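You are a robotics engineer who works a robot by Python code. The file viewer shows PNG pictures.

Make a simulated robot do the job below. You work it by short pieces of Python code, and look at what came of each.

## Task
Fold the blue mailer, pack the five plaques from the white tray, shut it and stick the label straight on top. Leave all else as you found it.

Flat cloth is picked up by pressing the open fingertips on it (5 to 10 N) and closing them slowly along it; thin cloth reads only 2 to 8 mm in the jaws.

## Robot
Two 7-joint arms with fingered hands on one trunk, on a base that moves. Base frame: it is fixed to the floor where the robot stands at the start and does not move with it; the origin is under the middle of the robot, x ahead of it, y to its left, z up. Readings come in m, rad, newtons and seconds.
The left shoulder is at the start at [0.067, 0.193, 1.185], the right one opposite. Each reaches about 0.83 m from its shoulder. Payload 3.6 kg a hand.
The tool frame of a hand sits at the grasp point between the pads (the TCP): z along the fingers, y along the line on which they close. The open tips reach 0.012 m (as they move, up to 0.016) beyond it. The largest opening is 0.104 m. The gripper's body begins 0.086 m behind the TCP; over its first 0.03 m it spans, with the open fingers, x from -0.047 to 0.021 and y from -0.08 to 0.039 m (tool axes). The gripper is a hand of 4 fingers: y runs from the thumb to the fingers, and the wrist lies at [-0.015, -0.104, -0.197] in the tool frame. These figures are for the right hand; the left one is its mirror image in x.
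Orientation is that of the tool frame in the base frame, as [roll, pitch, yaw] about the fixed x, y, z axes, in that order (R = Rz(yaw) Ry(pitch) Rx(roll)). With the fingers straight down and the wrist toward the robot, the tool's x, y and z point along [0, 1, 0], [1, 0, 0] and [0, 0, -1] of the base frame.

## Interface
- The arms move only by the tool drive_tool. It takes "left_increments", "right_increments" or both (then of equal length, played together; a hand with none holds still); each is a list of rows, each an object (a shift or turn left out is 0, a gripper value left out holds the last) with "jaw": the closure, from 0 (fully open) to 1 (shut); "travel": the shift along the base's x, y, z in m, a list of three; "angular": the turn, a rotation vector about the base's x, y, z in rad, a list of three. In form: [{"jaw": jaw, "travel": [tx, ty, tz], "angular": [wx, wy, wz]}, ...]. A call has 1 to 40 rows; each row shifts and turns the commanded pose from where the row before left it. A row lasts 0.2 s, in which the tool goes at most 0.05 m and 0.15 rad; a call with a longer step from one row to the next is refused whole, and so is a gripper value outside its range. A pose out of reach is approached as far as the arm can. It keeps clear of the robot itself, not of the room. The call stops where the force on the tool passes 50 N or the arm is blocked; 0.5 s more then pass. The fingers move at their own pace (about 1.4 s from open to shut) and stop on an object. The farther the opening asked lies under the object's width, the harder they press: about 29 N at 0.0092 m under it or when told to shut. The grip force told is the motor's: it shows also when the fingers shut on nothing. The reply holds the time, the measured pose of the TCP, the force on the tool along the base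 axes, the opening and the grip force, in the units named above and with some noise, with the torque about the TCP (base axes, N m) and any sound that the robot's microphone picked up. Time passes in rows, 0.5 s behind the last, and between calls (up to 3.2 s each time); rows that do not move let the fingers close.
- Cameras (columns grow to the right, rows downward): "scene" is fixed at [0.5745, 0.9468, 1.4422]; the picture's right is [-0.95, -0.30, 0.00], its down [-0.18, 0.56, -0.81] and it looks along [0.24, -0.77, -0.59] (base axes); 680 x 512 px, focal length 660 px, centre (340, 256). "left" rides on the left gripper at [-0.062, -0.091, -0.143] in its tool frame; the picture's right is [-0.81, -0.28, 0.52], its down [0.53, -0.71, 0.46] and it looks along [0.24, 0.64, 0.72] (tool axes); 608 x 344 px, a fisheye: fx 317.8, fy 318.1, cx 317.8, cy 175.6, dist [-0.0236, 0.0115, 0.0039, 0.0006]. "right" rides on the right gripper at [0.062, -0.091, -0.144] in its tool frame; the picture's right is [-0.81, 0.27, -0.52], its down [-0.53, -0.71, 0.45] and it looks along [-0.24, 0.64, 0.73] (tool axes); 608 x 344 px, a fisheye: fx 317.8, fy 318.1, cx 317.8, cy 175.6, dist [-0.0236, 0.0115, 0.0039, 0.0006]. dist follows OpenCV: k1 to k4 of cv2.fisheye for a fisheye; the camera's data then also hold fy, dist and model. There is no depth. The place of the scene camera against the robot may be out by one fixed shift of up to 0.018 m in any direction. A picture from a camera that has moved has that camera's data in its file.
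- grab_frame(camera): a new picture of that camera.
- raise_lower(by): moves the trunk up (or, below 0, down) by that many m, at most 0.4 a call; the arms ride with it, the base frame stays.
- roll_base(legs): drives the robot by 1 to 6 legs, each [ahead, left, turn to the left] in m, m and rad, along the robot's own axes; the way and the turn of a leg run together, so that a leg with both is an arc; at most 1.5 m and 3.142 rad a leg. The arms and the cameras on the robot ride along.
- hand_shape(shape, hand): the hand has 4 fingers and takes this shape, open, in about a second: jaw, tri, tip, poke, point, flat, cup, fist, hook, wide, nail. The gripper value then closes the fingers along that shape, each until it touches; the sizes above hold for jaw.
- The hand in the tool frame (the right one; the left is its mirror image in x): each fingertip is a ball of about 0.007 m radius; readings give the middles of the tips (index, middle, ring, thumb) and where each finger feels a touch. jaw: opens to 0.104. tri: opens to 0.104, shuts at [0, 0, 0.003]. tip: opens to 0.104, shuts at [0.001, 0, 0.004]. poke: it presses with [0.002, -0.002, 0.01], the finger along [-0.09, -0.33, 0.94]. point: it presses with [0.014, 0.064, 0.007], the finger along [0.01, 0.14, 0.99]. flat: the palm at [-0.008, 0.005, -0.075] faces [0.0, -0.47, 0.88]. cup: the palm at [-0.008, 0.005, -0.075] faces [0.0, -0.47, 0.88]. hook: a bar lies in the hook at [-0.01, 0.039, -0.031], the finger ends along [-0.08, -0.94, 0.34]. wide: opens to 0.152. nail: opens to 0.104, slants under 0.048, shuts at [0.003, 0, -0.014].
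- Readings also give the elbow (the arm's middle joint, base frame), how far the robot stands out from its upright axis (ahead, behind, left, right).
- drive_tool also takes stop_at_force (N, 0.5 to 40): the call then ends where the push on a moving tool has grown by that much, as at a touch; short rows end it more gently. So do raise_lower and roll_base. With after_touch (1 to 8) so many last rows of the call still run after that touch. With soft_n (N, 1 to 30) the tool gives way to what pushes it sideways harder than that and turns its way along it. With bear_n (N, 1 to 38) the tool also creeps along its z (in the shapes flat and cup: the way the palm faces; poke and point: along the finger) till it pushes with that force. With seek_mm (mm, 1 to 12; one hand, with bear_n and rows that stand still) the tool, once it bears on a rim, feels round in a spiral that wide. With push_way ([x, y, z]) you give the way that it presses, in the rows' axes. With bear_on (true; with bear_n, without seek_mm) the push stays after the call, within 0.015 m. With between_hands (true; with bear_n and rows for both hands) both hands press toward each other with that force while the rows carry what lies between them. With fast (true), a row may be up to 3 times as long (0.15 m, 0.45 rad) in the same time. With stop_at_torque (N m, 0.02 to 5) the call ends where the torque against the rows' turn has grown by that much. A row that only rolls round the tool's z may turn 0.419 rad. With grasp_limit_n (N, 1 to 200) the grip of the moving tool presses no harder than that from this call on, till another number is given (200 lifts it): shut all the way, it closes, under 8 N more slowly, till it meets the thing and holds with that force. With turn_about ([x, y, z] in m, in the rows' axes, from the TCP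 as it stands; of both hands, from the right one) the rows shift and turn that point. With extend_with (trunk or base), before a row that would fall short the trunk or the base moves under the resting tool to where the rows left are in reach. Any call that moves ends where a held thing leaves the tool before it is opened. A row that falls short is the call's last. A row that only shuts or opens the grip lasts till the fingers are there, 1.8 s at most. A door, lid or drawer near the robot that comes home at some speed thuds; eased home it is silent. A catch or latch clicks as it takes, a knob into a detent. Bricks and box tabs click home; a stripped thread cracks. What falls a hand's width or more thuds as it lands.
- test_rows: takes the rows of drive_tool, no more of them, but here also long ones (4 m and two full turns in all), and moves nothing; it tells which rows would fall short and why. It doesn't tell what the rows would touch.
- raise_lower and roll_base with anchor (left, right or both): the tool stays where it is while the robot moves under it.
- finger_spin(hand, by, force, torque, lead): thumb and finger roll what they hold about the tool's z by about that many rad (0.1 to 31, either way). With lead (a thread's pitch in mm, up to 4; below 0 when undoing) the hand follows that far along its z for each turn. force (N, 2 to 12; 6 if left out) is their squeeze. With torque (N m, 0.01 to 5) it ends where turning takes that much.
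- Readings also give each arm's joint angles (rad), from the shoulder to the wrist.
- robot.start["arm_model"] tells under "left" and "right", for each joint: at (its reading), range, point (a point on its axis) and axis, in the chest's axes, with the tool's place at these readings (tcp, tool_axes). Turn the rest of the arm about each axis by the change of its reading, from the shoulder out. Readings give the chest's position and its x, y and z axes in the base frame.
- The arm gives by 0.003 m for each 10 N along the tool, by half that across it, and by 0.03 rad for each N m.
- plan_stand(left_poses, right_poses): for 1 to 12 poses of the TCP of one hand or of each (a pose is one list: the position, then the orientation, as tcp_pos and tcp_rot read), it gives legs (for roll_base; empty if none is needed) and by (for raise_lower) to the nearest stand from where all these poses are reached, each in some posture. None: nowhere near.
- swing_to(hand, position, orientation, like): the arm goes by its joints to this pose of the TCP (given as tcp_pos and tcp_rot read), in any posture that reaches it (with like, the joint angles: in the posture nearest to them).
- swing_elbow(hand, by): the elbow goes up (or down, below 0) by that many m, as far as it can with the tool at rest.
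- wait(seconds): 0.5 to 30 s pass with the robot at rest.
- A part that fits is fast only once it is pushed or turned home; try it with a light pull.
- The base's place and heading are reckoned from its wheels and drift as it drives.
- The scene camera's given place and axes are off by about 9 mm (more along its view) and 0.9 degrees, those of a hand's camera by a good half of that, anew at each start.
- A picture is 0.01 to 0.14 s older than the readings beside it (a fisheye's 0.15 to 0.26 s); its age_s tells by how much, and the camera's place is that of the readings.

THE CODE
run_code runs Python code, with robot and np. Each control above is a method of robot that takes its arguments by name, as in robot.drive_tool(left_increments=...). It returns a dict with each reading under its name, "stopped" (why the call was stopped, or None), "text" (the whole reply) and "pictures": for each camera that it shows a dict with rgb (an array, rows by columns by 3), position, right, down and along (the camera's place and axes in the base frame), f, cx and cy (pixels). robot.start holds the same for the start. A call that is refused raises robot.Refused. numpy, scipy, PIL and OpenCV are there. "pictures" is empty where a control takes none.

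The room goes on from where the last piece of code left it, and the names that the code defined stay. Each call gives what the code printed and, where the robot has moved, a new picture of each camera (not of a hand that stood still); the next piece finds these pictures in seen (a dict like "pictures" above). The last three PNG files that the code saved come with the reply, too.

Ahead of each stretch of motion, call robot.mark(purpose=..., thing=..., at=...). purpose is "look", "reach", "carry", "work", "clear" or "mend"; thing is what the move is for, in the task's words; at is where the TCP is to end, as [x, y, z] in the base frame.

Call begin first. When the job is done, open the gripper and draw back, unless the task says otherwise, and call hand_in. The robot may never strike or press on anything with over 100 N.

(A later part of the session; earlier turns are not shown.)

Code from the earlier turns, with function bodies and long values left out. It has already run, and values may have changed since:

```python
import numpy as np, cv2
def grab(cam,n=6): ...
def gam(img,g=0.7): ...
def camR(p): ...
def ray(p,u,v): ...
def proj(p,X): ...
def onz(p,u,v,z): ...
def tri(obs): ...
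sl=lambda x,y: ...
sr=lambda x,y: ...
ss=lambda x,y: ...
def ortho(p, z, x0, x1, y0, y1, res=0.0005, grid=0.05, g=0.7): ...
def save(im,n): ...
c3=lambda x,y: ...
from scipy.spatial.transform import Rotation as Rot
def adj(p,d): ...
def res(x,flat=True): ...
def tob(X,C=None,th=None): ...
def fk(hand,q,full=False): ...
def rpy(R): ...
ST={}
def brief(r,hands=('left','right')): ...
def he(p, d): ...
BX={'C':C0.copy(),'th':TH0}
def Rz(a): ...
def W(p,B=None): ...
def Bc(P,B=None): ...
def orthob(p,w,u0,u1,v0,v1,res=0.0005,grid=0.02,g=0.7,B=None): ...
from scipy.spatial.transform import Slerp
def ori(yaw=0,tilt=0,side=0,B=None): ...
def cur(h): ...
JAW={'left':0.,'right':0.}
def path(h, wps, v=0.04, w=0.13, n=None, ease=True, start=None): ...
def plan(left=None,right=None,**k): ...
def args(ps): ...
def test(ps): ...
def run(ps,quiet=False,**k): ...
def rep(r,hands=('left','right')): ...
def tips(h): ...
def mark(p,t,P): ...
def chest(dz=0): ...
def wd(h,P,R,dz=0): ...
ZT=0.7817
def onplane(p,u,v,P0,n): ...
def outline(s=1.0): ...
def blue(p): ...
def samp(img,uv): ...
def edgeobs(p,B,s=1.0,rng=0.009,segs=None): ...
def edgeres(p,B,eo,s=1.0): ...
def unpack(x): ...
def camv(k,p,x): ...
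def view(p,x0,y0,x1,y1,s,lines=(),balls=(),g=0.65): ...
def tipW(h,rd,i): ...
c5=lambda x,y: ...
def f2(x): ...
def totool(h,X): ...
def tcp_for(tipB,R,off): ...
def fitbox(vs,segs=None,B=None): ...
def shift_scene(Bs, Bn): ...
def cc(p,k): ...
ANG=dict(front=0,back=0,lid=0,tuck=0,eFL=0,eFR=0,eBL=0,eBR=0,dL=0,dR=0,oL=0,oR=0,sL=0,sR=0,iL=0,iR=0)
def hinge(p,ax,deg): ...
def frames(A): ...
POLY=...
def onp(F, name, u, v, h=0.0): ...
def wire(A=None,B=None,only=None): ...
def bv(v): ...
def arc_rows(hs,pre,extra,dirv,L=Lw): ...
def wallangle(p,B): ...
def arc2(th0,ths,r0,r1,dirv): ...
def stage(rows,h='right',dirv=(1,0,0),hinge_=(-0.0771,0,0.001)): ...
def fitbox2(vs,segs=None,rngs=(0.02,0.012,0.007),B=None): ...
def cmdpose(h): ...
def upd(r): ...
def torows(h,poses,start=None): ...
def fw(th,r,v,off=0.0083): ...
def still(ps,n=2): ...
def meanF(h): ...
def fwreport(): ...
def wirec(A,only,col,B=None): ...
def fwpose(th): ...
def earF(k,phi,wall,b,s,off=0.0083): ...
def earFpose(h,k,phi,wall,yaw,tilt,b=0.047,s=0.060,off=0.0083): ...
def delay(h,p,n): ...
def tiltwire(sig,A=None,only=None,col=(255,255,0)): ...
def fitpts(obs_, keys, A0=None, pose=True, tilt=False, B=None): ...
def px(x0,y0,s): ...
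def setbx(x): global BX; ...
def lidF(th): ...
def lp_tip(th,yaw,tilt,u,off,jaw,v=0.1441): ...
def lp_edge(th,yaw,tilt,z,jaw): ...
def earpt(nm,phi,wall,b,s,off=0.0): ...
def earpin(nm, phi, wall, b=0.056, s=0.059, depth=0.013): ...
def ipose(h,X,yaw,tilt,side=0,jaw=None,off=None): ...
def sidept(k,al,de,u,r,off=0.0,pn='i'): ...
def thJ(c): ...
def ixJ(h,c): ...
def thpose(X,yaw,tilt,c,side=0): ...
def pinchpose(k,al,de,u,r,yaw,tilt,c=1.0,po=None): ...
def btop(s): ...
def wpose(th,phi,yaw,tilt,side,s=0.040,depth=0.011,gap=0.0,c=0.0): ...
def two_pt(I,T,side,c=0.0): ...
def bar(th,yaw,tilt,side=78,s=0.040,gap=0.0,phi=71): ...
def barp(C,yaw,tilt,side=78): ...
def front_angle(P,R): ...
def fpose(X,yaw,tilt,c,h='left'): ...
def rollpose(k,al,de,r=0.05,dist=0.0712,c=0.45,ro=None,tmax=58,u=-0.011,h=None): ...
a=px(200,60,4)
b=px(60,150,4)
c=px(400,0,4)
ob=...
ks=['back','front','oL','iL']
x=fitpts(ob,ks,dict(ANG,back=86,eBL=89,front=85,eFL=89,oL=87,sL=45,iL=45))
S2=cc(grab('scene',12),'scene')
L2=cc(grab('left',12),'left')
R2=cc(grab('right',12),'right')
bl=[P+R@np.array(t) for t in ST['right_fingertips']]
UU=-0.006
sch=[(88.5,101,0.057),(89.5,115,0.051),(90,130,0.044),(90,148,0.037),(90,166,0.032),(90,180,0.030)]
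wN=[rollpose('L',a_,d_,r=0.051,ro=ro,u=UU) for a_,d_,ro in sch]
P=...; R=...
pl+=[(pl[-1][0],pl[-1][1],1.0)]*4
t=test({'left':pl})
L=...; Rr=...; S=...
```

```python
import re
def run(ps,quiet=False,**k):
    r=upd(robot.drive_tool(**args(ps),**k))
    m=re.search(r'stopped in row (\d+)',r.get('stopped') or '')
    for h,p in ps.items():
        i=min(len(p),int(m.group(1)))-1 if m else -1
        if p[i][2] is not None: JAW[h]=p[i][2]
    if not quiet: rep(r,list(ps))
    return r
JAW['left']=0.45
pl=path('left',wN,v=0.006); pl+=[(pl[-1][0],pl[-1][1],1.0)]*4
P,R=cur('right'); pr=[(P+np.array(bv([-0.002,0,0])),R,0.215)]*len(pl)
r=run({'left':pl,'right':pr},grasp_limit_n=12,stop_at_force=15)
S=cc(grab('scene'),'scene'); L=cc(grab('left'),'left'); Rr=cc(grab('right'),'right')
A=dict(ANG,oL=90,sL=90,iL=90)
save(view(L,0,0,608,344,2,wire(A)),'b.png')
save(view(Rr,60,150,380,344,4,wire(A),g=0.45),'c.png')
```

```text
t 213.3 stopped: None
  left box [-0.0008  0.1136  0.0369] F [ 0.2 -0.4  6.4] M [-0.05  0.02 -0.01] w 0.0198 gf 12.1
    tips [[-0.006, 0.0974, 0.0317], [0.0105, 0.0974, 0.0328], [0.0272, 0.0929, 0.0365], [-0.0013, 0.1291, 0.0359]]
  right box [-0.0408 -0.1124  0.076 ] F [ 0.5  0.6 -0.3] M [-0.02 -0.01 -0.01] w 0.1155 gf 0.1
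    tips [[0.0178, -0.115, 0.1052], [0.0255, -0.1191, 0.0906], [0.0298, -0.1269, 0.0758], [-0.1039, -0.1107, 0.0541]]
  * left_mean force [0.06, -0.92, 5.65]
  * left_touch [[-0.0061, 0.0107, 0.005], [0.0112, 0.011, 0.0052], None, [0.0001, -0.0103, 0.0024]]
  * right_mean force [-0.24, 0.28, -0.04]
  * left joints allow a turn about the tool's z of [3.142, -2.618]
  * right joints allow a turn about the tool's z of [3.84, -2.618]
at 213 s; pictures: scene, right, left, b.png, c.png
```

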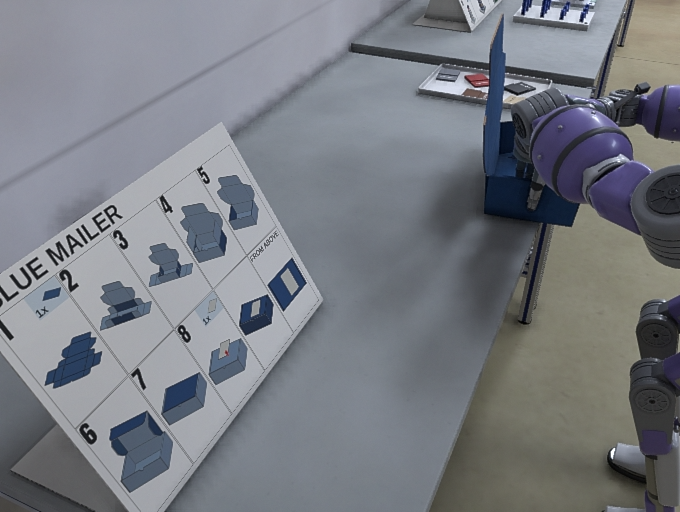

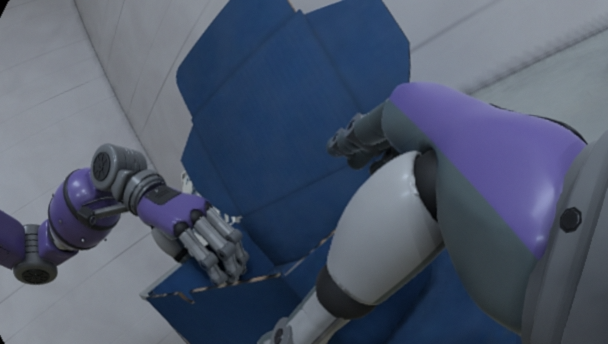

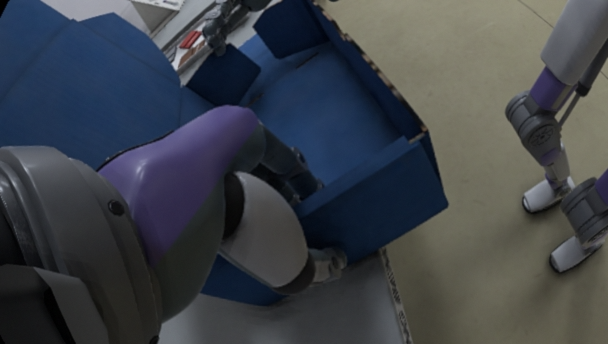

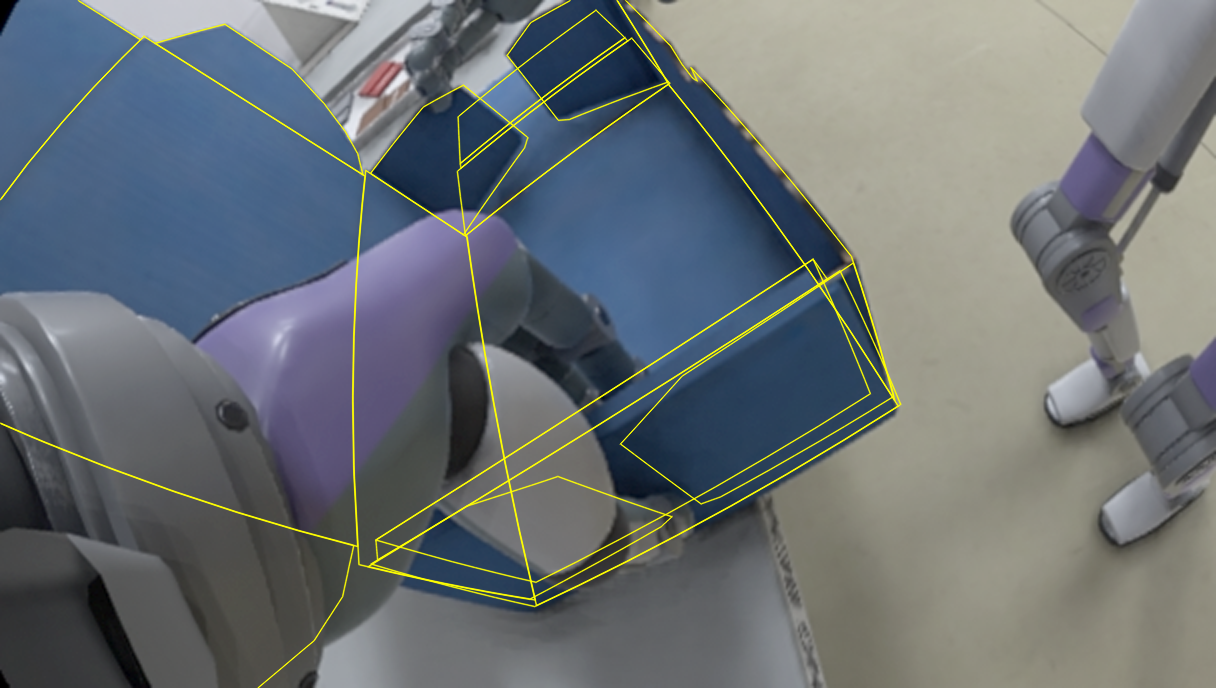

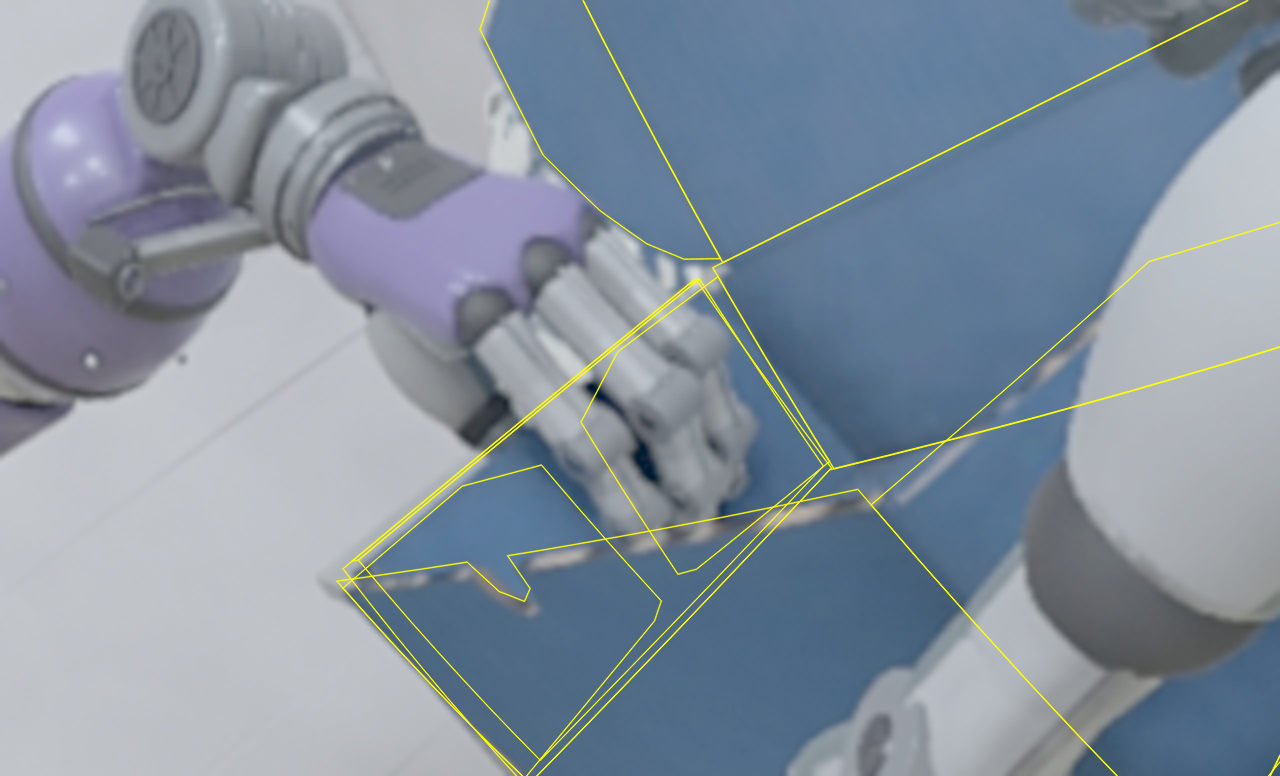

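```python
P,R=cmdpose('left')
d=np.array(bv([0,0.002,0.004]))
pl=[(P+d*0.5,R,1.0),(P+d,R,1.0)]+[(P+d,R,1.0)]*4
r=run({'left':pl},grasp_limit_n=28); print(ST['left_fingertips']); print([l for l in r['text'].split('\n') if 'sound' in l or 'click' in l or 'hear' in l])
L=cc(grab('left'),'left'); Rr=cc(grab('right'),'right')
save(view(L,250,60,500,330,4,g=0.5),'b.png')
save(view(Rr,60,150,380,344,4,wire(A,only=['iL','sL','oL']),g=0.45),'c.png')
```

```text
t 214.9 stopped: None
  left box [0.001  0.1178 0.0387] F [ 0.3 -1.2  0.4] M [-0.07 -0.05  0.15] w 0.009 gf 28.1
    tips [[-0.0131, 0.1087, 0.0358], [0.0115, 0.1082, 0.0359], [0.0276, 0.1061, 0.0394], [-0.0021, 0.1275, 0.0383]]
  * left_mean force [0.17, -0.14, 0.04]
  * left_touch [[-0.0138, 0.0042, 0.0032], [0.0112, 0.0038, 0.0038], [0.0265, 0.0055, -0.0008], [-0.0026, -0.0038, 0.0014]]
  * right_mean force [0.24, -0.05, -0.07]
  * right_touch [None, None, [-0.0347, 0.0675, -0.0244], None]
  * left joints allow a turn about the tool's z of [3.142, -2.618]
[[-0.0142, 0.0091, 0.0027], [0.0104, 0.0097, 0.0026], [0.0265, 0.0118, -0.001], [-0.0031, -0.0097, 0.0006]]
[]
at 215 s; pictures: scene, left, b.png, c.png
```

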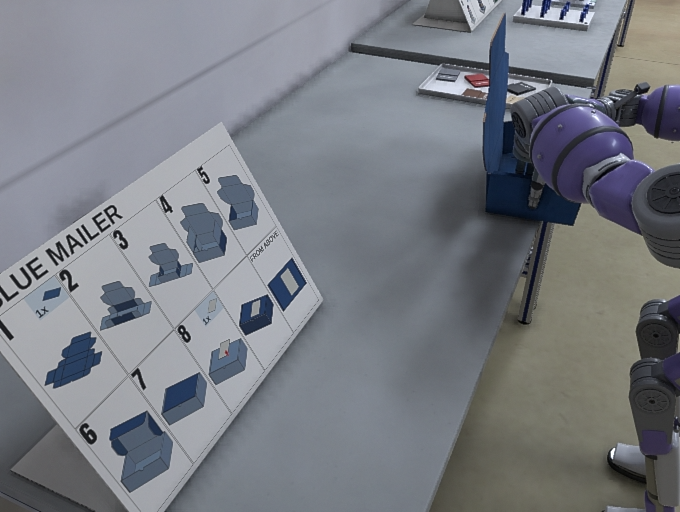

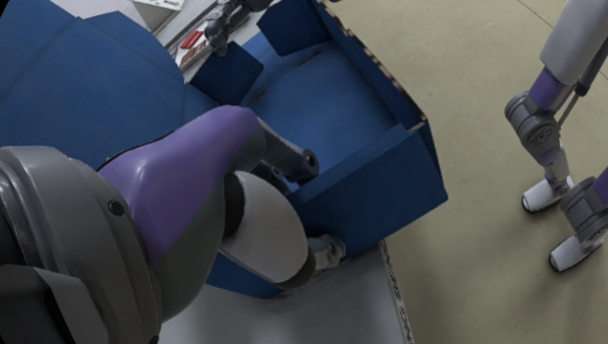

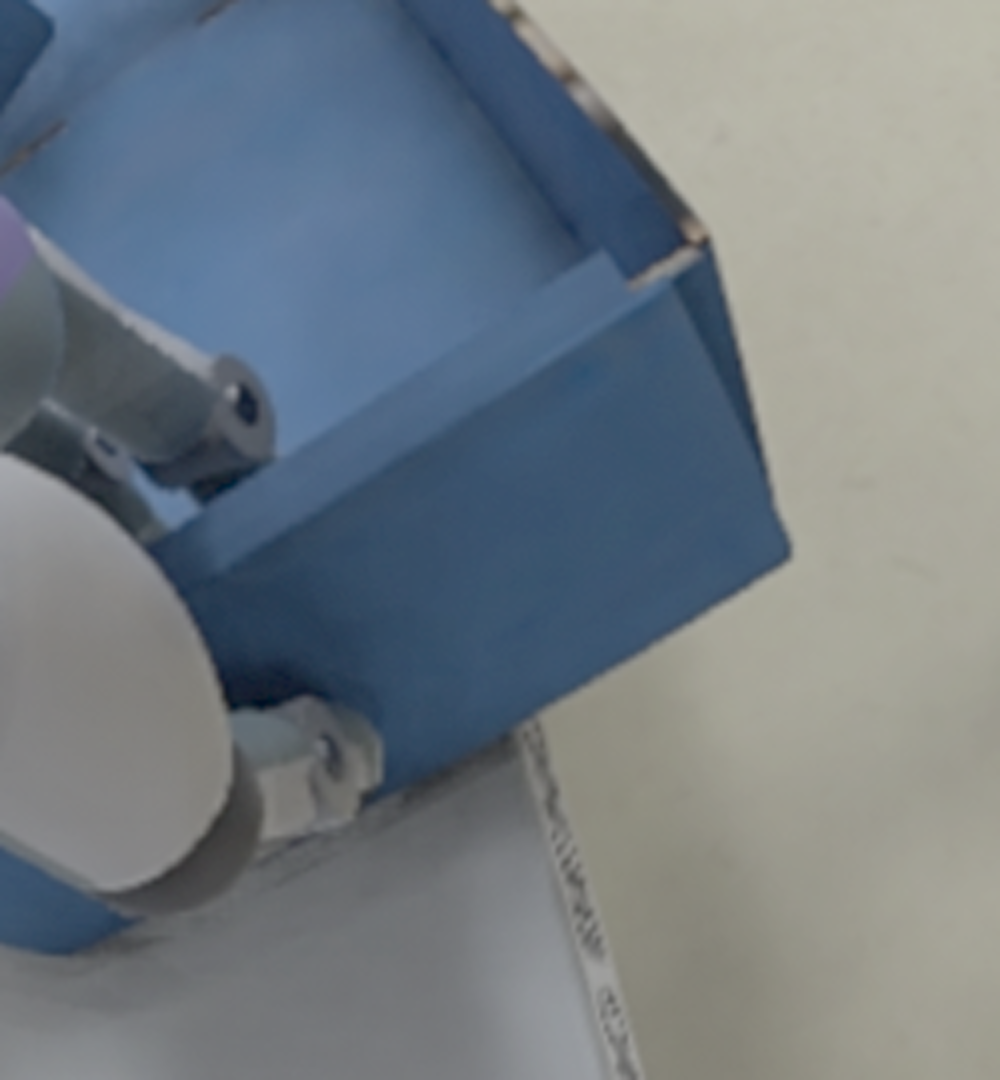

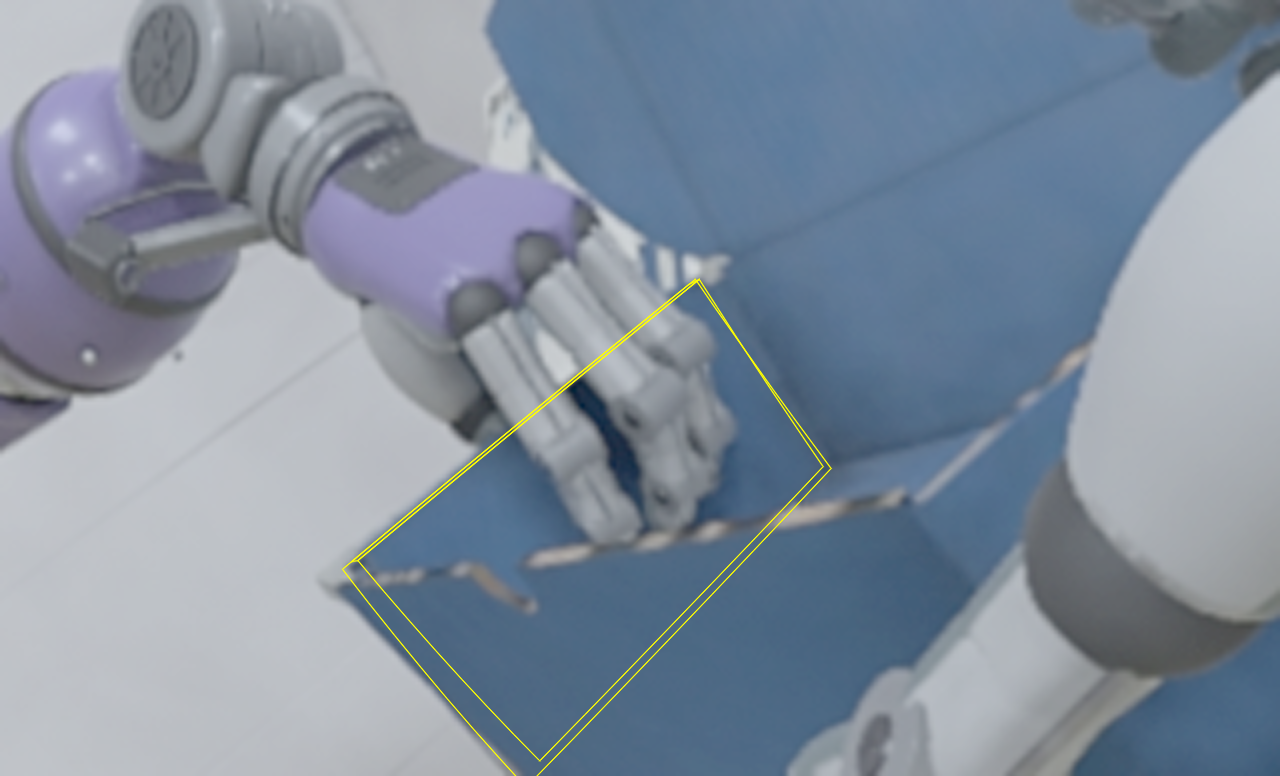

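```python
print(r['text'][-900:])
P,R=cur('left')
mark('work','blue mailer: left tabs',P-[0,0,0.008])
pl=[(P-[0,0,0.002*k],R,1.0) for k in range(1,6)]; pl+=[pl[-1]]*3
r=run({'left':pl}); print(ST['left_fingertips']); print(r['text'][-500:])
L=cc(grab('left'),'left'); Rr=cc(grab('right'),'right')
save(view(L,250,60,500,330,4,g=0.5),'b.png')
```

```text
ow: [0.3877, 0.2065, 1.0153]
right_tcp_pos: [0.5047, -0.3515, 0.8578]
right_tcp_rot: [2.059, -1.15, 2.552]
right_force: [-0.2, -0.9, 0.0]
right_mean force: [0.24, -0.05, -0.07]
right_moment: [0.0, 0.0, -0.01]
right_gripper_width: 0.1155
right_finger_force: 0.0
right_shape: wide
right_fingertips: [[0.0062, 0.0652, -0.0001], [-0.0107, 0.0674, -0.0002], [-0.0274, 0.0665, -0.0043], [0.0018, -0.0667, -0.0028]]
right_touch: [-, -, [-0.0347, 0.0675, -0.0244], -]
right_joint angles: [0.117, 0.314, 0.124, 1.798, 2.042, -1.023, -0.565]
right_elbow: [0.1093, -0.4801, 0.8968]
left joints allow a turn about the tool's z of: [3.142, -2.618]
trunk travel left (down, up): [-0.419, 0.118]
robot x, y, heading: [0.1501, -0.1909, -0.125]
stands out: [0.454, 0.26, 0.506, 0.379]
chest position: [0.2009, -0.1989, 1.1951]
chest axes: [[0.8864, -0.1148, -0.4484], [0.1284, 0.9917, 0.0], [0.4447, -0.0576, 0.8938]]
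t 216.6 stopped: None
  left box [0.002  0.1159 0.0342] F [ 3.5  0.8 15.3] M [-0.07  0.01  0.03] w 0.0089 gf 28.1
    tips [[-0.0055, 0.1064, 0.0306], [0.0125, 0.1063, 0.0315], [0.029, 0.1051, 0.036], [0.0012, 0.1249, 0.0338]]
  * left_mean force [2.73, 1.65, 14.91]
  * left_touch [[-0.0078, 0.0053, 0.0025], [0.011, 0.0053, 0.0024], [0.0273, 0.0045, -0.0002], [-0.0006, -0.0043, 0.0013]]
  * right_mean force [0.24, 0.31, 0.11]
  * left joints allow a turn about the tool's z of [3.142, -2.618]
[[-0.0076, 0.0095, 0.0034], [0.0104, 0.0097, 0.0026], [0.0269, 0.011, -0.0019], [-0.0007, -0.009, 0.0006]]
2], [-0.0274, 0.0665, -0.0043], [0.0018, -0.0667, -0.0028]]
right_joint angles: [0.117, 0.314, 0.124, 1.798, 2.042, -1.023, -0.565]
right_elbow: [0.1093, -0.4801, 0.8968]
left joints allow a turn about the tool's z of: [3.142, -2.618]
trunk travel left (down, up): [-0.419, 0.118]
robot x, y, heading: [0.1501, -0.1909, -0.125]
stands out: [0.454, 0.26, 0.505, 0.379]
chest position: [0.2004, -0.1988, 1.1952]
chest axes: [[0.8867, -0.1148, -0.4479], [0.1284, 0.9917, 0.0], [0.4442, -0.0576, 0.8941]]
at 217 s; pictures: scene, left, b.png
```

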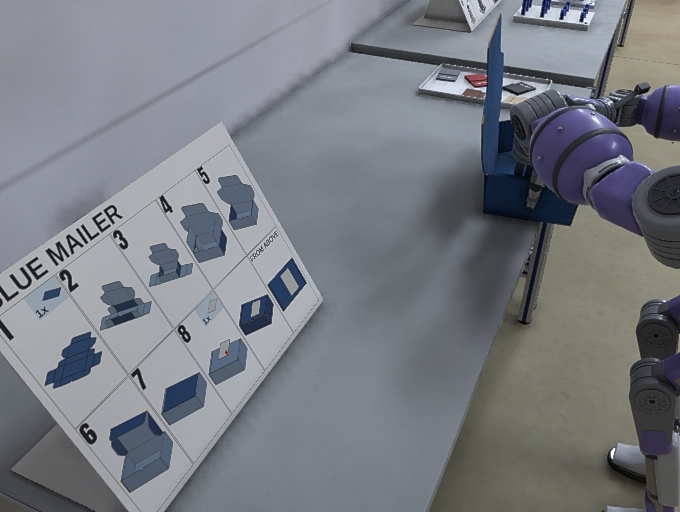

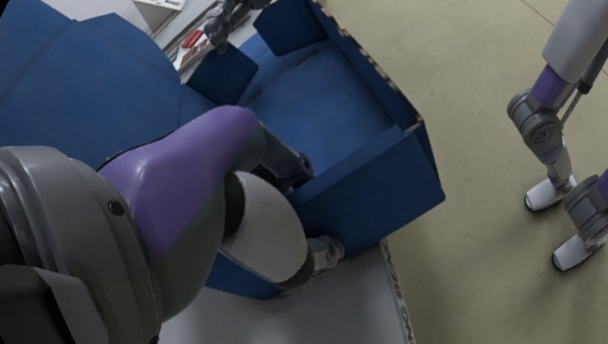

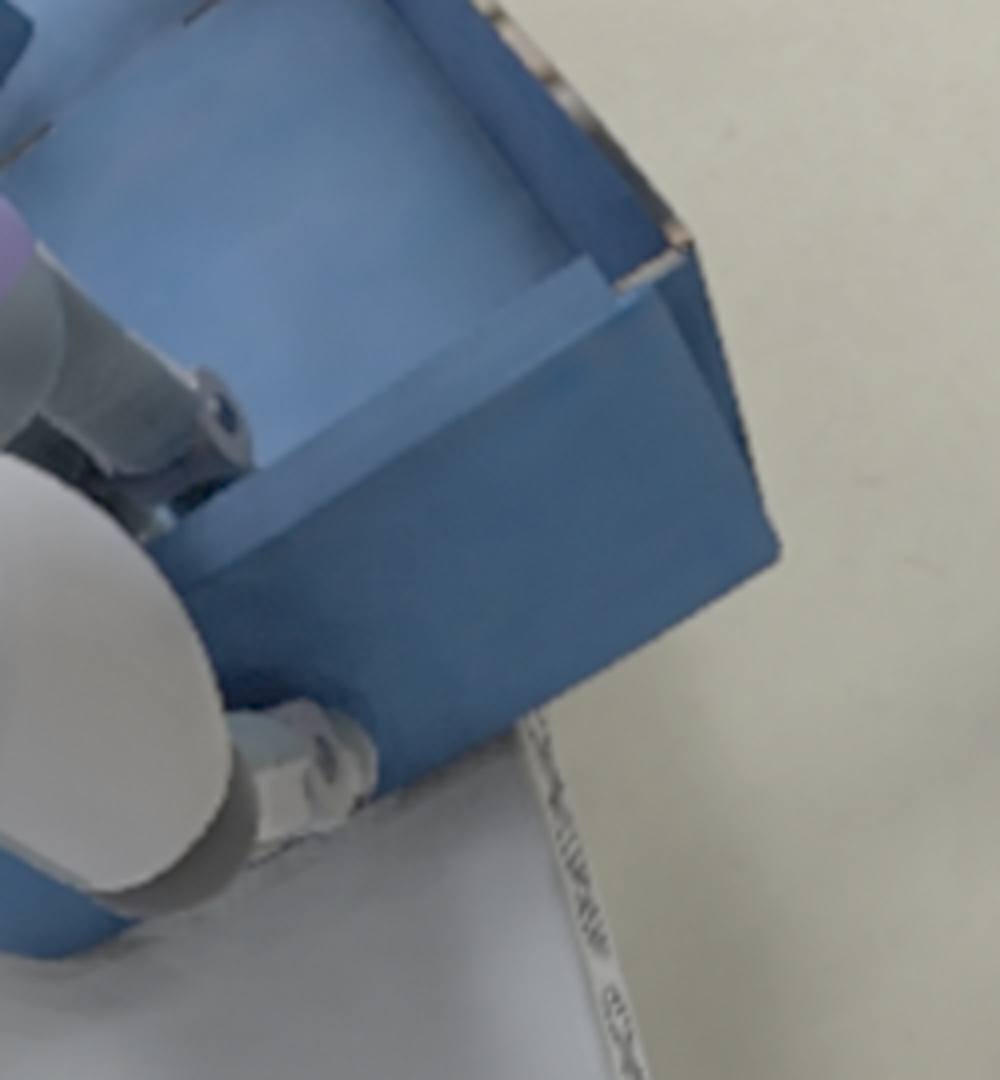

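```python
import inspect
print(POLY)
pS=cc(grab('scene',8),'scene'); pL=cc(grab('left',8),'left'); pR=cc(grab('right',8),'right')
ANG.update(sL=90,iL=90,oL=90)
c=proj(pS,W([0,0,0.04])); print(c)
x0,y0=int(c[0])-110,int(c[1])-100
save(view(pS,x0,y0,x0+220,y0+180,5),'a.png')
save(view(pL,0,0,608,344,2),'b.png')
save(view(pR,0,0,608,344,2),'c.png')
```

```text
{'base': [(-0.0775, -0.12), (-0.0775, 0.12), (0.0775, 0.12), (0.0775, -0.12)], 'front': [(-0.0775, -0.1175), (-0.157, -0.1175), (-0.157, -0.011), (-0.149, -0.008), (-0.146, 0), (-0.149, 0.008), (-0.157, 0.011), (-0.157, 0.1175), (-0.0775, 0.1175)], 'back': [(0.0775, -0.1175), (0.158, -0.1175), (0.158, 0.1175), (0.0775, 0.1175)], 'lid': [(0.158, -0.111), (0.3095, -0.111), (0.3095, 0.111), (0.158, 0.111)], 'tuck': [(0.3095, -0.106), (0.362, -0.106), (0.376, -0.1), (0.382, -0.086), (0.382, 0.086), (0.376, 0.1), (0.362, 0.106), (0.3095, 0.106)], 'eBL': [(0.0805, 0.1175), (0.081, 0.184), (0.0835, 0.1905), (0.1395, 0.1905), (0.1515, 0.166), (0.1545, 0.1175)], 'eFL': [(-0.0805, 0.1175), (-0.081, 0.184), (-0.0835, 0.1905), (-0.1395, 0.1905), (-0.1515, 0.166), (-0.1545, 0.1175)], 'dL': [(0.1595, 0.111), (0.165, 0.13), (0.176, 0.146), (0.195, 0.163), (0.224, 0.18), (0.278, 0.18), (0.302, 0.111)], 'oL': [(-0.0785, 0.12), (-0.0785, 0.2005), (0.0785, 0.2005), (0.0785, 0.12)], 'sL': [(-0.075, 0.2005), (-0.075, 0.2075), (0.075, 0.2075), (0.075, 0.2005)], 'iL': [(-0.075, 0.2075), (-0.0715, 0.283), (0.0715, 0.283), (0.075, 0.2075)], 'eBR': [(0.0805, -0.1175), (0.081, -0.184), (0.0835, -0.1905), (0.1395, -0.1905), (0.1515, -0.166), (0.1545, -0.1175)], 'eFR': [(-0.0805, -0.1175), (-0.081, -0.184), (-0.0835, -0.1905), (-0.1395, -0.1905), (-0.1515, -0.166), (-0.1545, -0.1175)], 'dR': [(0.1595, -0.111), (0.165, -0.13), (0.176, -0.146), (0.195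, -0.163), (0.224, -0.18), (0.278, -0.18), (0.302, -0.111)], 'oR': [(-0.0785, -0.12), (-0.0785, -0.2005), (0.0785, -0.2005), (0.0785, -0.12)], 'sR': [(-0.075, -0.2005), (-0.075, -0.2075), (0.075, -0.2075), (0.075, -0.2005)], 'iR': [(-0.075, -0.2075), (-0.0715, -0.283), (0.0715, -0.283), (0.075, -0.2075)]}
[535.4442 169.4946]
at 217 s; pictures: a.png, b.png, c.png
```

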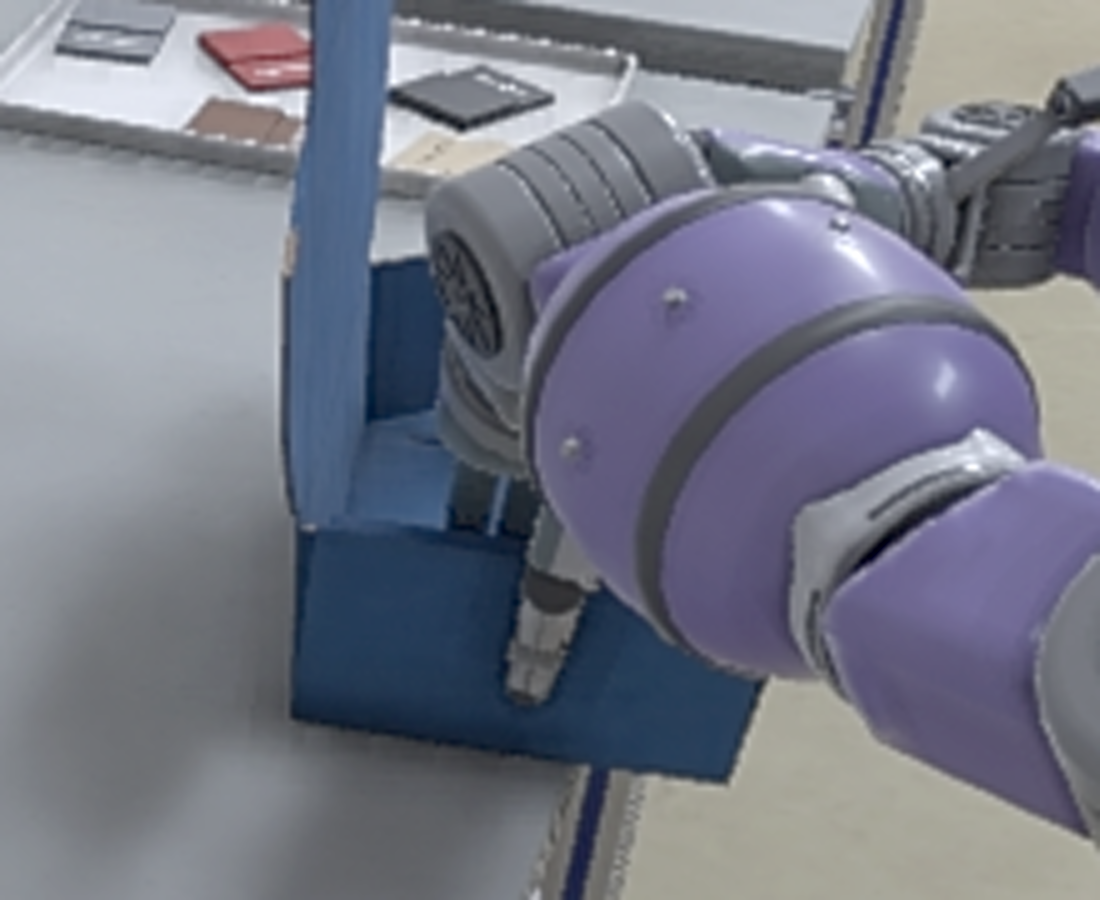

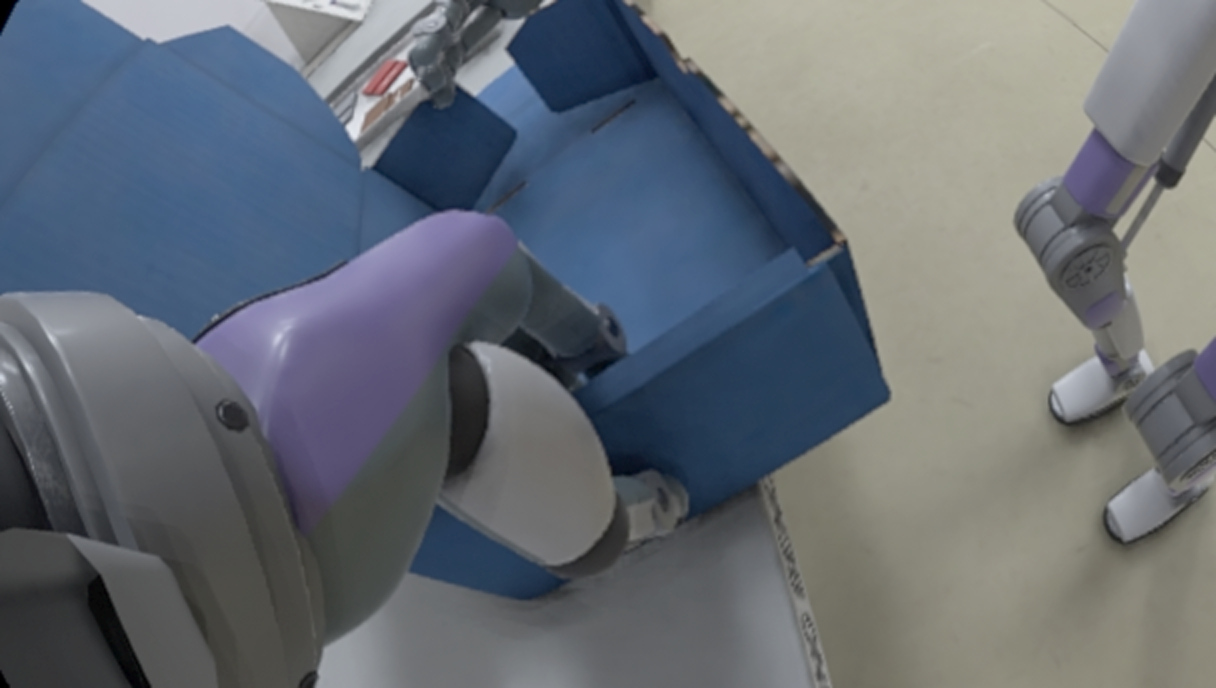

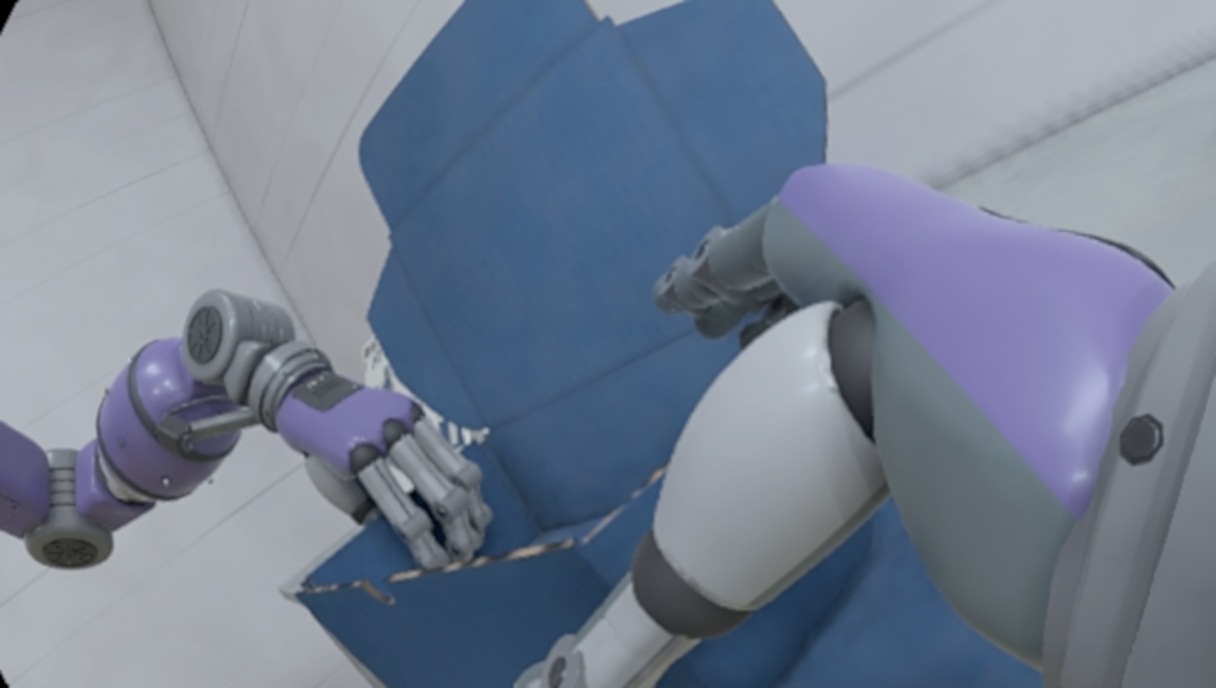

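```python
pL=cc(grab('left',16),'left')
save(view(pL,360,90,460,210,9,g=0.55),'a.png')
save(view(pL,270,90,460,280,6,lines=wire(only=['oL','sL','iL','front','base']),g=0.55),'b.png')
print(ST['left_touch'] if 'left_touch' in ST else None, tips('left'), ST['left_gripper_width'])
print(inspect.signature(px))
```

```text
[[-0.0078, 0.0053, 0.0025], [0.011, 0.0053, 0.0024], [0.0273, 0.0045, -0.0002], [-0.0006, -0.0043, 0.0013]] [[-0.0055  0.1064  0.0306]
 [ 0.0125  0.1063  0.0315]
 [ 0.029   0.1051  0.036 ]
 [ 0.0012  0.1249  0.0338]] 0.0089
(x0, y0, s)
at 217 s; pictures: a.png, b.png
```

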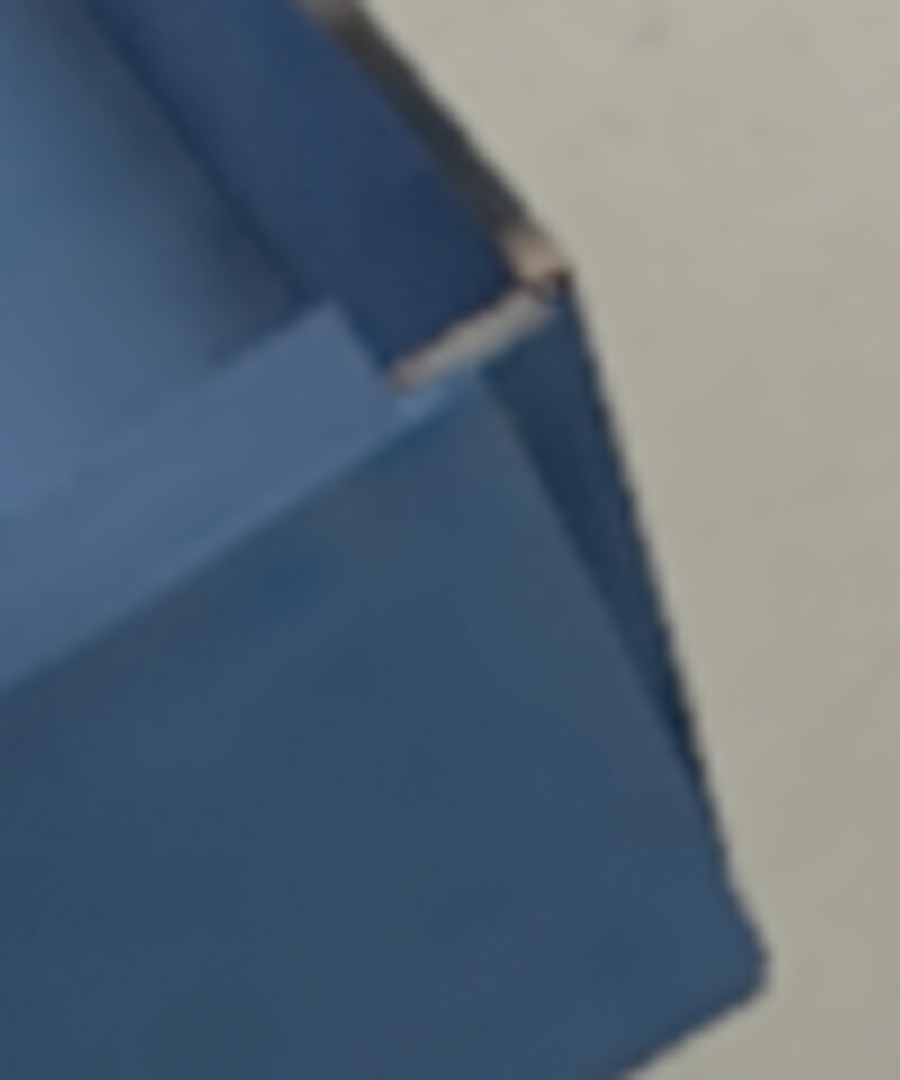

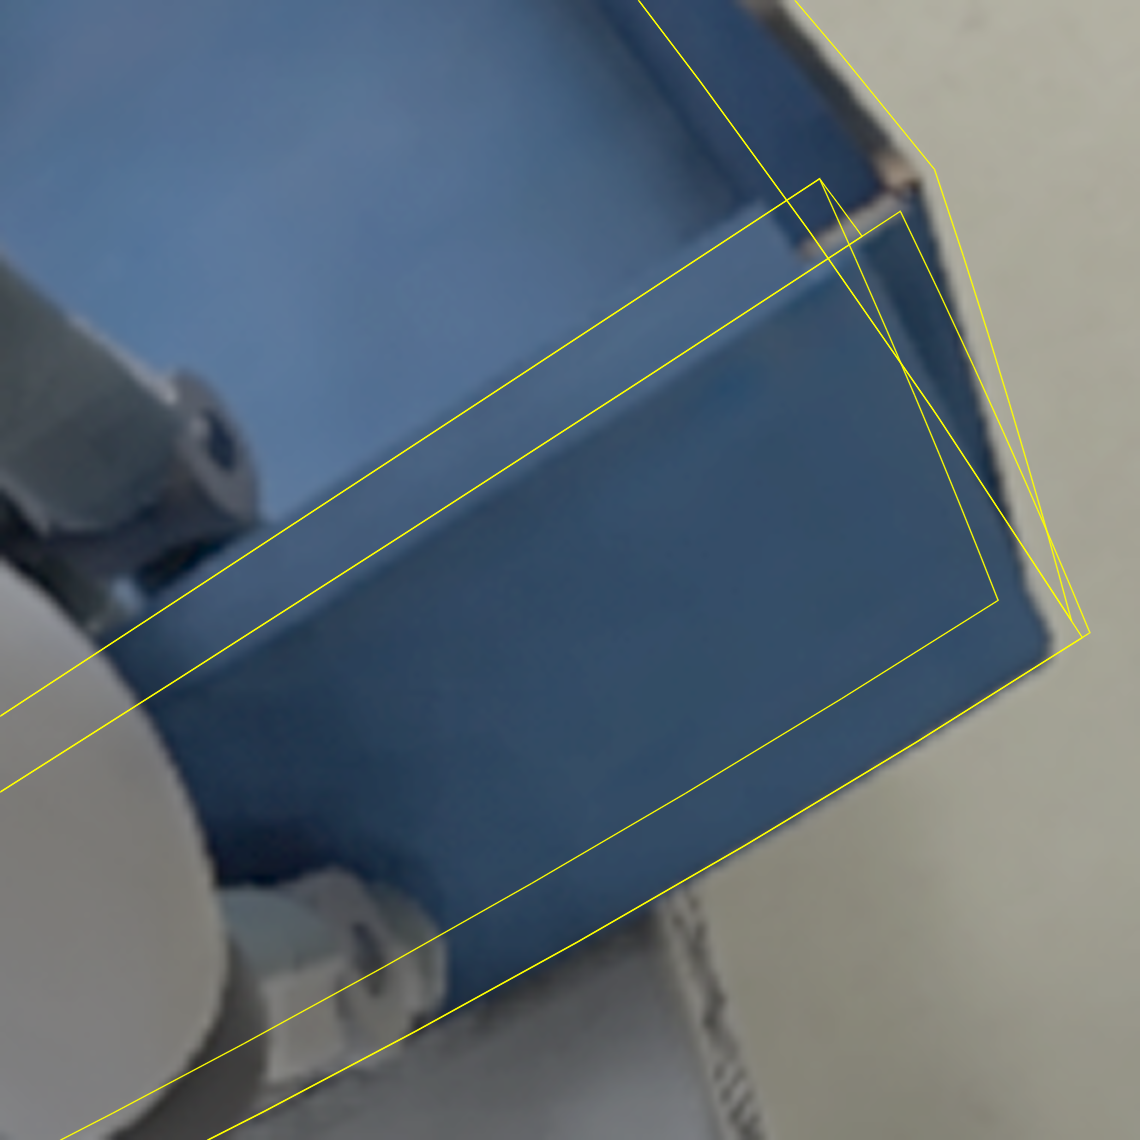

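```python
_upd0=upd
LOG=[]
def upd(r):
    LOG.append(r.get('text',''))
    for l in r.get('text','').split('\n'):
        if re.search('click|sound|heard|thud|micro|crack|tear|rip ',l): print('  SOUND>>',l)
    return _upd0(r)
P,R=cmdpose('left'); P0,_=cur('left')
tgt=P0.copy(); tgt[2]=ZT+0.011
mark('work','blue mailer',tgt)
ps=still({'left':path('left',[(tgt,R,1.0)],v=0.005)},3)
r=run(ps,stop_at_force=22)
print(r['text'])
```

```text
t 218.6 stopped: None
  left box [0.0021 0.1158 0.022 ] F [ 1.5  0.9 27.8] M [-0.09  0.05  0.05] w 0.0094 gf 27.9
    tips [[-0.0054, 0.1063, 0.0184], [0.0136, 0.1059, 0.0209], [0.0291, 0.105, 0.024], [0.0016, 0.1242, 0.021]]
  * left_mean force [1.89, 1.07, 28.89]
  * left_touch [[-0.0079, 0.0052, 0.0025], [0.0104, 0.0046, 0.0025], [0.0268, 0.0045, -0.0019], [-0.0002, -0.0036, 0.0017]]
  * right_mean force [-0.09, 0.05, 0.1]
  * left joints allow a turn about the tool's z of [3.142, -2.793]
time_s: 218.6
left_tcp_pos: [0.5468, -0.1233, 0.8037]
left_tcp_rot: [-3.13, -0.009, 0.01]
left_force: [1.5, 0.9, 27.8]
left_mean force: [1.89, 1.07, 28.89]
left_moment: [-0.09, 0.05, 0.05]
left_gripper_width: 0.0094
left_finger_force: 27.9
left_shape: jaw
left_fingertips: [[-0.0076, 0.0095, 0.0034], [0.0114, 0.01, 0.0011], [0.0269, 0.011, -0.0019], [-0.0004, -0.0084, 0.0011]]
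left_touch: [[-0.0079, 0.0052, 0.0025], [0.0104, 0.0046, 0.0025], [0.0268, 0.0045, -0.0019], [-0.0002, -0.0036, 0.0017]]
left_joint angles: [0.934, 0.92, -0.845, 2.035, 1.306, -1.075, -0.656]
left_elbow: [0.3833, 0.2108, 1.0088]
right_tcp_pos: [0.5032, -0.3511, 0.8578]
right_tcp_rot: [2.059, -1.15, 2.552]
right_force: [0.1, 0.1, -0.6]
right_mean force: [-0.09, 0.05, 0.1]
right_moment: [-0.01, -0.01, 0.0]
right_gripper_width: 0.1155
right_finger_force: 0.1
right_shape: wide
right_fingertips: [[0.0062, 0.0652, -0.0001], [-0.0107, 0.0674, -0.0002], [-0.0274, 0.0665, -0.0043], [0.0018, -0.0667, -0.0028]]
right_joint angles: [0.117, 0.312, 0.122, 1.798, 2.042, -1.023, -0.565]
right_elbow: [0.1093, -0.4801, 0.8968]
left joints allow a turn about the tool's z of: [3.142, -2.793]
trunk travel left (down, up): [-0.419, 0.118]
robot x, y, heading: [0.1501, -0.1909, -0.125]
stands out: [0.453, 0.26, 0.504, 0.379]
chest position: [0.1995, -0.1986, 1.1959]
chest axes: [[0.887, -0.1148, -0.4473], [0.1285, 0.9917, 0.0003], [0.4436, -0.0577, 0.8944]]
at 219 s; pictures: scene, left
```

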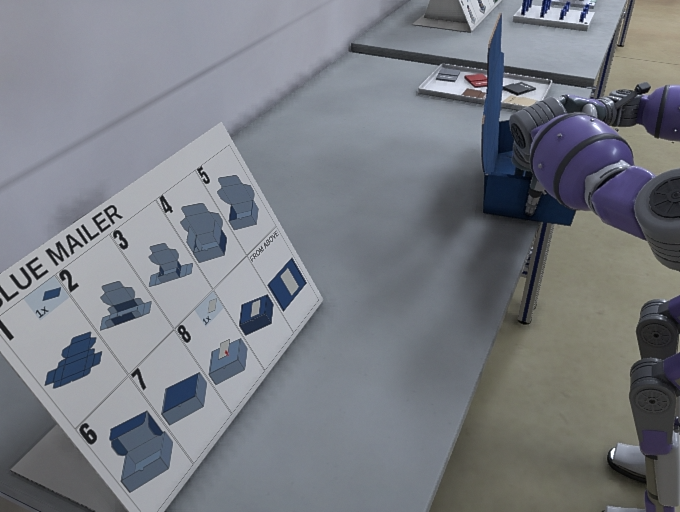

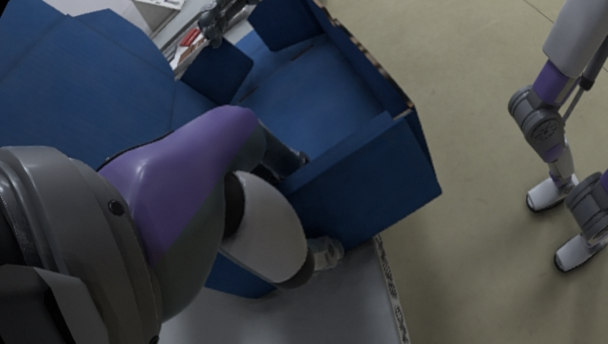

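```python
def camat(h,P,R,p0=None):
    # predicted camera of hand h at the pose P,R
    p0=p0 or (pL if h=='left' else pR); P0,R0=CAM0[h]
    q=dict(p0); D=R@R0.T
    q['position']=P+D@(np.array(p0['position'])-P0)
    for a in('right','down','along'): q[a]=D@np.array(p0[a])
    return q
pL=cc(grab('left',2),'left'); pR=cc(grab('right',2),'right')
CAM0={'left':cur('left'),'right':cur('right')}
for X,yaw,tilt in [((-0.045,0.03,0.135),80,45),((-0.045,0.03,0.135),70,30),((-0.045,0.04,0.125),90,30),((-0.05,0.05,0.12),60,40),((-0.05,0.105,0.09),80,45)]:
    R=ori(yaw,tilt);P=W(X);q=camat('right',P,R)
    print(X,yaw,tilt,'cam',Bc(q['position']).round(3),'tab',proj(q,W([-0.041,0.113,0.002])).round(),'back tab',proj(q,W([0.041,0.113,0.002])).round(),'tcp',proj(q,P).round(),'wd',round(wd('right',P,R),3))
```

```text
(-0.045, 0.03, 0.135) 80 45 cam [-0.13  -0.12   0.173] tab [209. 307.] back tab [282. 333.] tcp [314. 232.] wd 0.353
(-0.045, 0.03, 0.135) 70 30 cam [-0.149 -0.088  0.214] tab [212. 265.] back tab [281. 283.] tcp [314. 232.] wd 0.299
(-0.045, 0.04, 0.125) 90 30 cam [-0.103 -0.107  0.204] tab [241. 278.] back tab [312. 314.] tcp [314. 232.] wd 0.361
(-0.05, 0.05, 0.12) 60 40 cam [-0.179 -0.058  0.172] tab [204. 292.] back tab [275. 300.] tcp [314. 232.] wd 0.293
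(-0.05, 0.105, 0.09) 80 45 cam [-0.135 -0.045  0.128] tab [248. 333.] back tab [338. 358.] tcp [314. 232.] wd 0.378
at 219 s; pictures: none, as the robot has not moved
```

```python
print(tips('right'))
P0,R0=cur('right'); Rg=ori(88,35); Pg=W([-0.042,0.035,0.122])
Rm=Slerp([0,1],Rot.from_matrix([R0,Rg]))(0.2).as_matrix()
PL,RL=cur('left'); PL=PL-[0,0,0.0015]
ps=plan(left=[(PL,RL,1.0)],right=[(P0+bv([-0.005,0,0.055]),Rm,0.3),(W([-0.045,-0.04,0.145]),Slerp([0,1],Rot.from_matrix([R0,Rg]))(0.65).as_matrix(),0.75),(Pg,Rg,0.97)],v=0.03,w=0.13)
Pc,Rc=cmdpose('left'); ps['left']=path('left',[(PL,Rc,1.0)],n=len(ps['right']),start=(Pc,Rc))
for P,R,j in ps['right']:
    o=0.152*(1-j)/2+0.008
    print(Bc(P+R@[0,-o,0]).round(3),Bc(P+R@[-0.028,o,0]).round(3),Bc(P+R@[0.006,o,0]).round(3),round(wd('right',P,R),3))
test(ps)
```

```text
[[ 0.0165 -0.1145  0.1053]
 [ 0.0242 -0.1186  0.0907]
 [ 0.0285 -0.1264  0.0759]
 [-0.1052 -0.1101  0.0542]]
[-0.104 -0.111  0.065] [ 0.028 -0.12   0.093] [ 0.015 -0.112  0.123] 0.411
[-0.102 -0.116  0.088] [ 0.023 -0.115  0.124] [ 0.007 -0.106  0.153] 0.395
[-0.098 -0.121  0.099] [ 0.019 -0.111  0.142] [ 0.    -0.101  0.169] 0.39
[-0.089 -0.12   0.104] [ 0.013 -0.103  0.148] [-0.009 -0.092  0.172] 0.39
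[-0.081 -0.111  0.11 ] [ 0.007 -0.088  0.152] [-0.017 -0.078  0.174] 0.387
[-0.073 -0.097  0.115] [ 0.002 -0.071  0.154] [-0.024 -0.061  0.173] 0.382
[-0.065 -0.079  0.12 ] [-0.003 -0.053  0.155] [-0.031 -0.043  0.171] 0.377
[-0.059 -0.061  0.125] [-0.007 -0.036  0.154] [-0.037 -0.027  0.167] 0.372
[-0.054 -0.044  0.128] [-0.01  -0.02   0.152] [-0.041 -0.012  0.162] 0.369
[-0.05  -0.026  0.127] [-0.012 -0.003  0.148] [-0.044  0.003  0.155] 0.367
[-0.046 -0.006  0.124] [-0.013  0.015  0.141] [-0.046  0.019  0.145] 0.366
[-0.043  0.015  0.119] [-0.014  0.033  0.133] [-0.047  0.035  0.134] 0.367
[-0.042  0.027  0.116] [-0.014  0.042  0.128] [-0.048  0.044  0.128] 0.367
{'left': 13, 'right': 13} every row is in reach
left fingertips at the last pose, as now bent (base frame): [[0.537, -0.131, 0.794], [0.556, -0.132, 0.795], [0.572, -0.133, 0.799], [0.545, -0.113, 0.797]]
right fingertips at the last pose, as now bent (base frame): [[0.5, -0.151, 0.94], [0.517, -0.15, 0.941], [0.533, -0.152, 0.945], [0.501, -0.261, 0.867]]
at 219 s; pictures: scene
```

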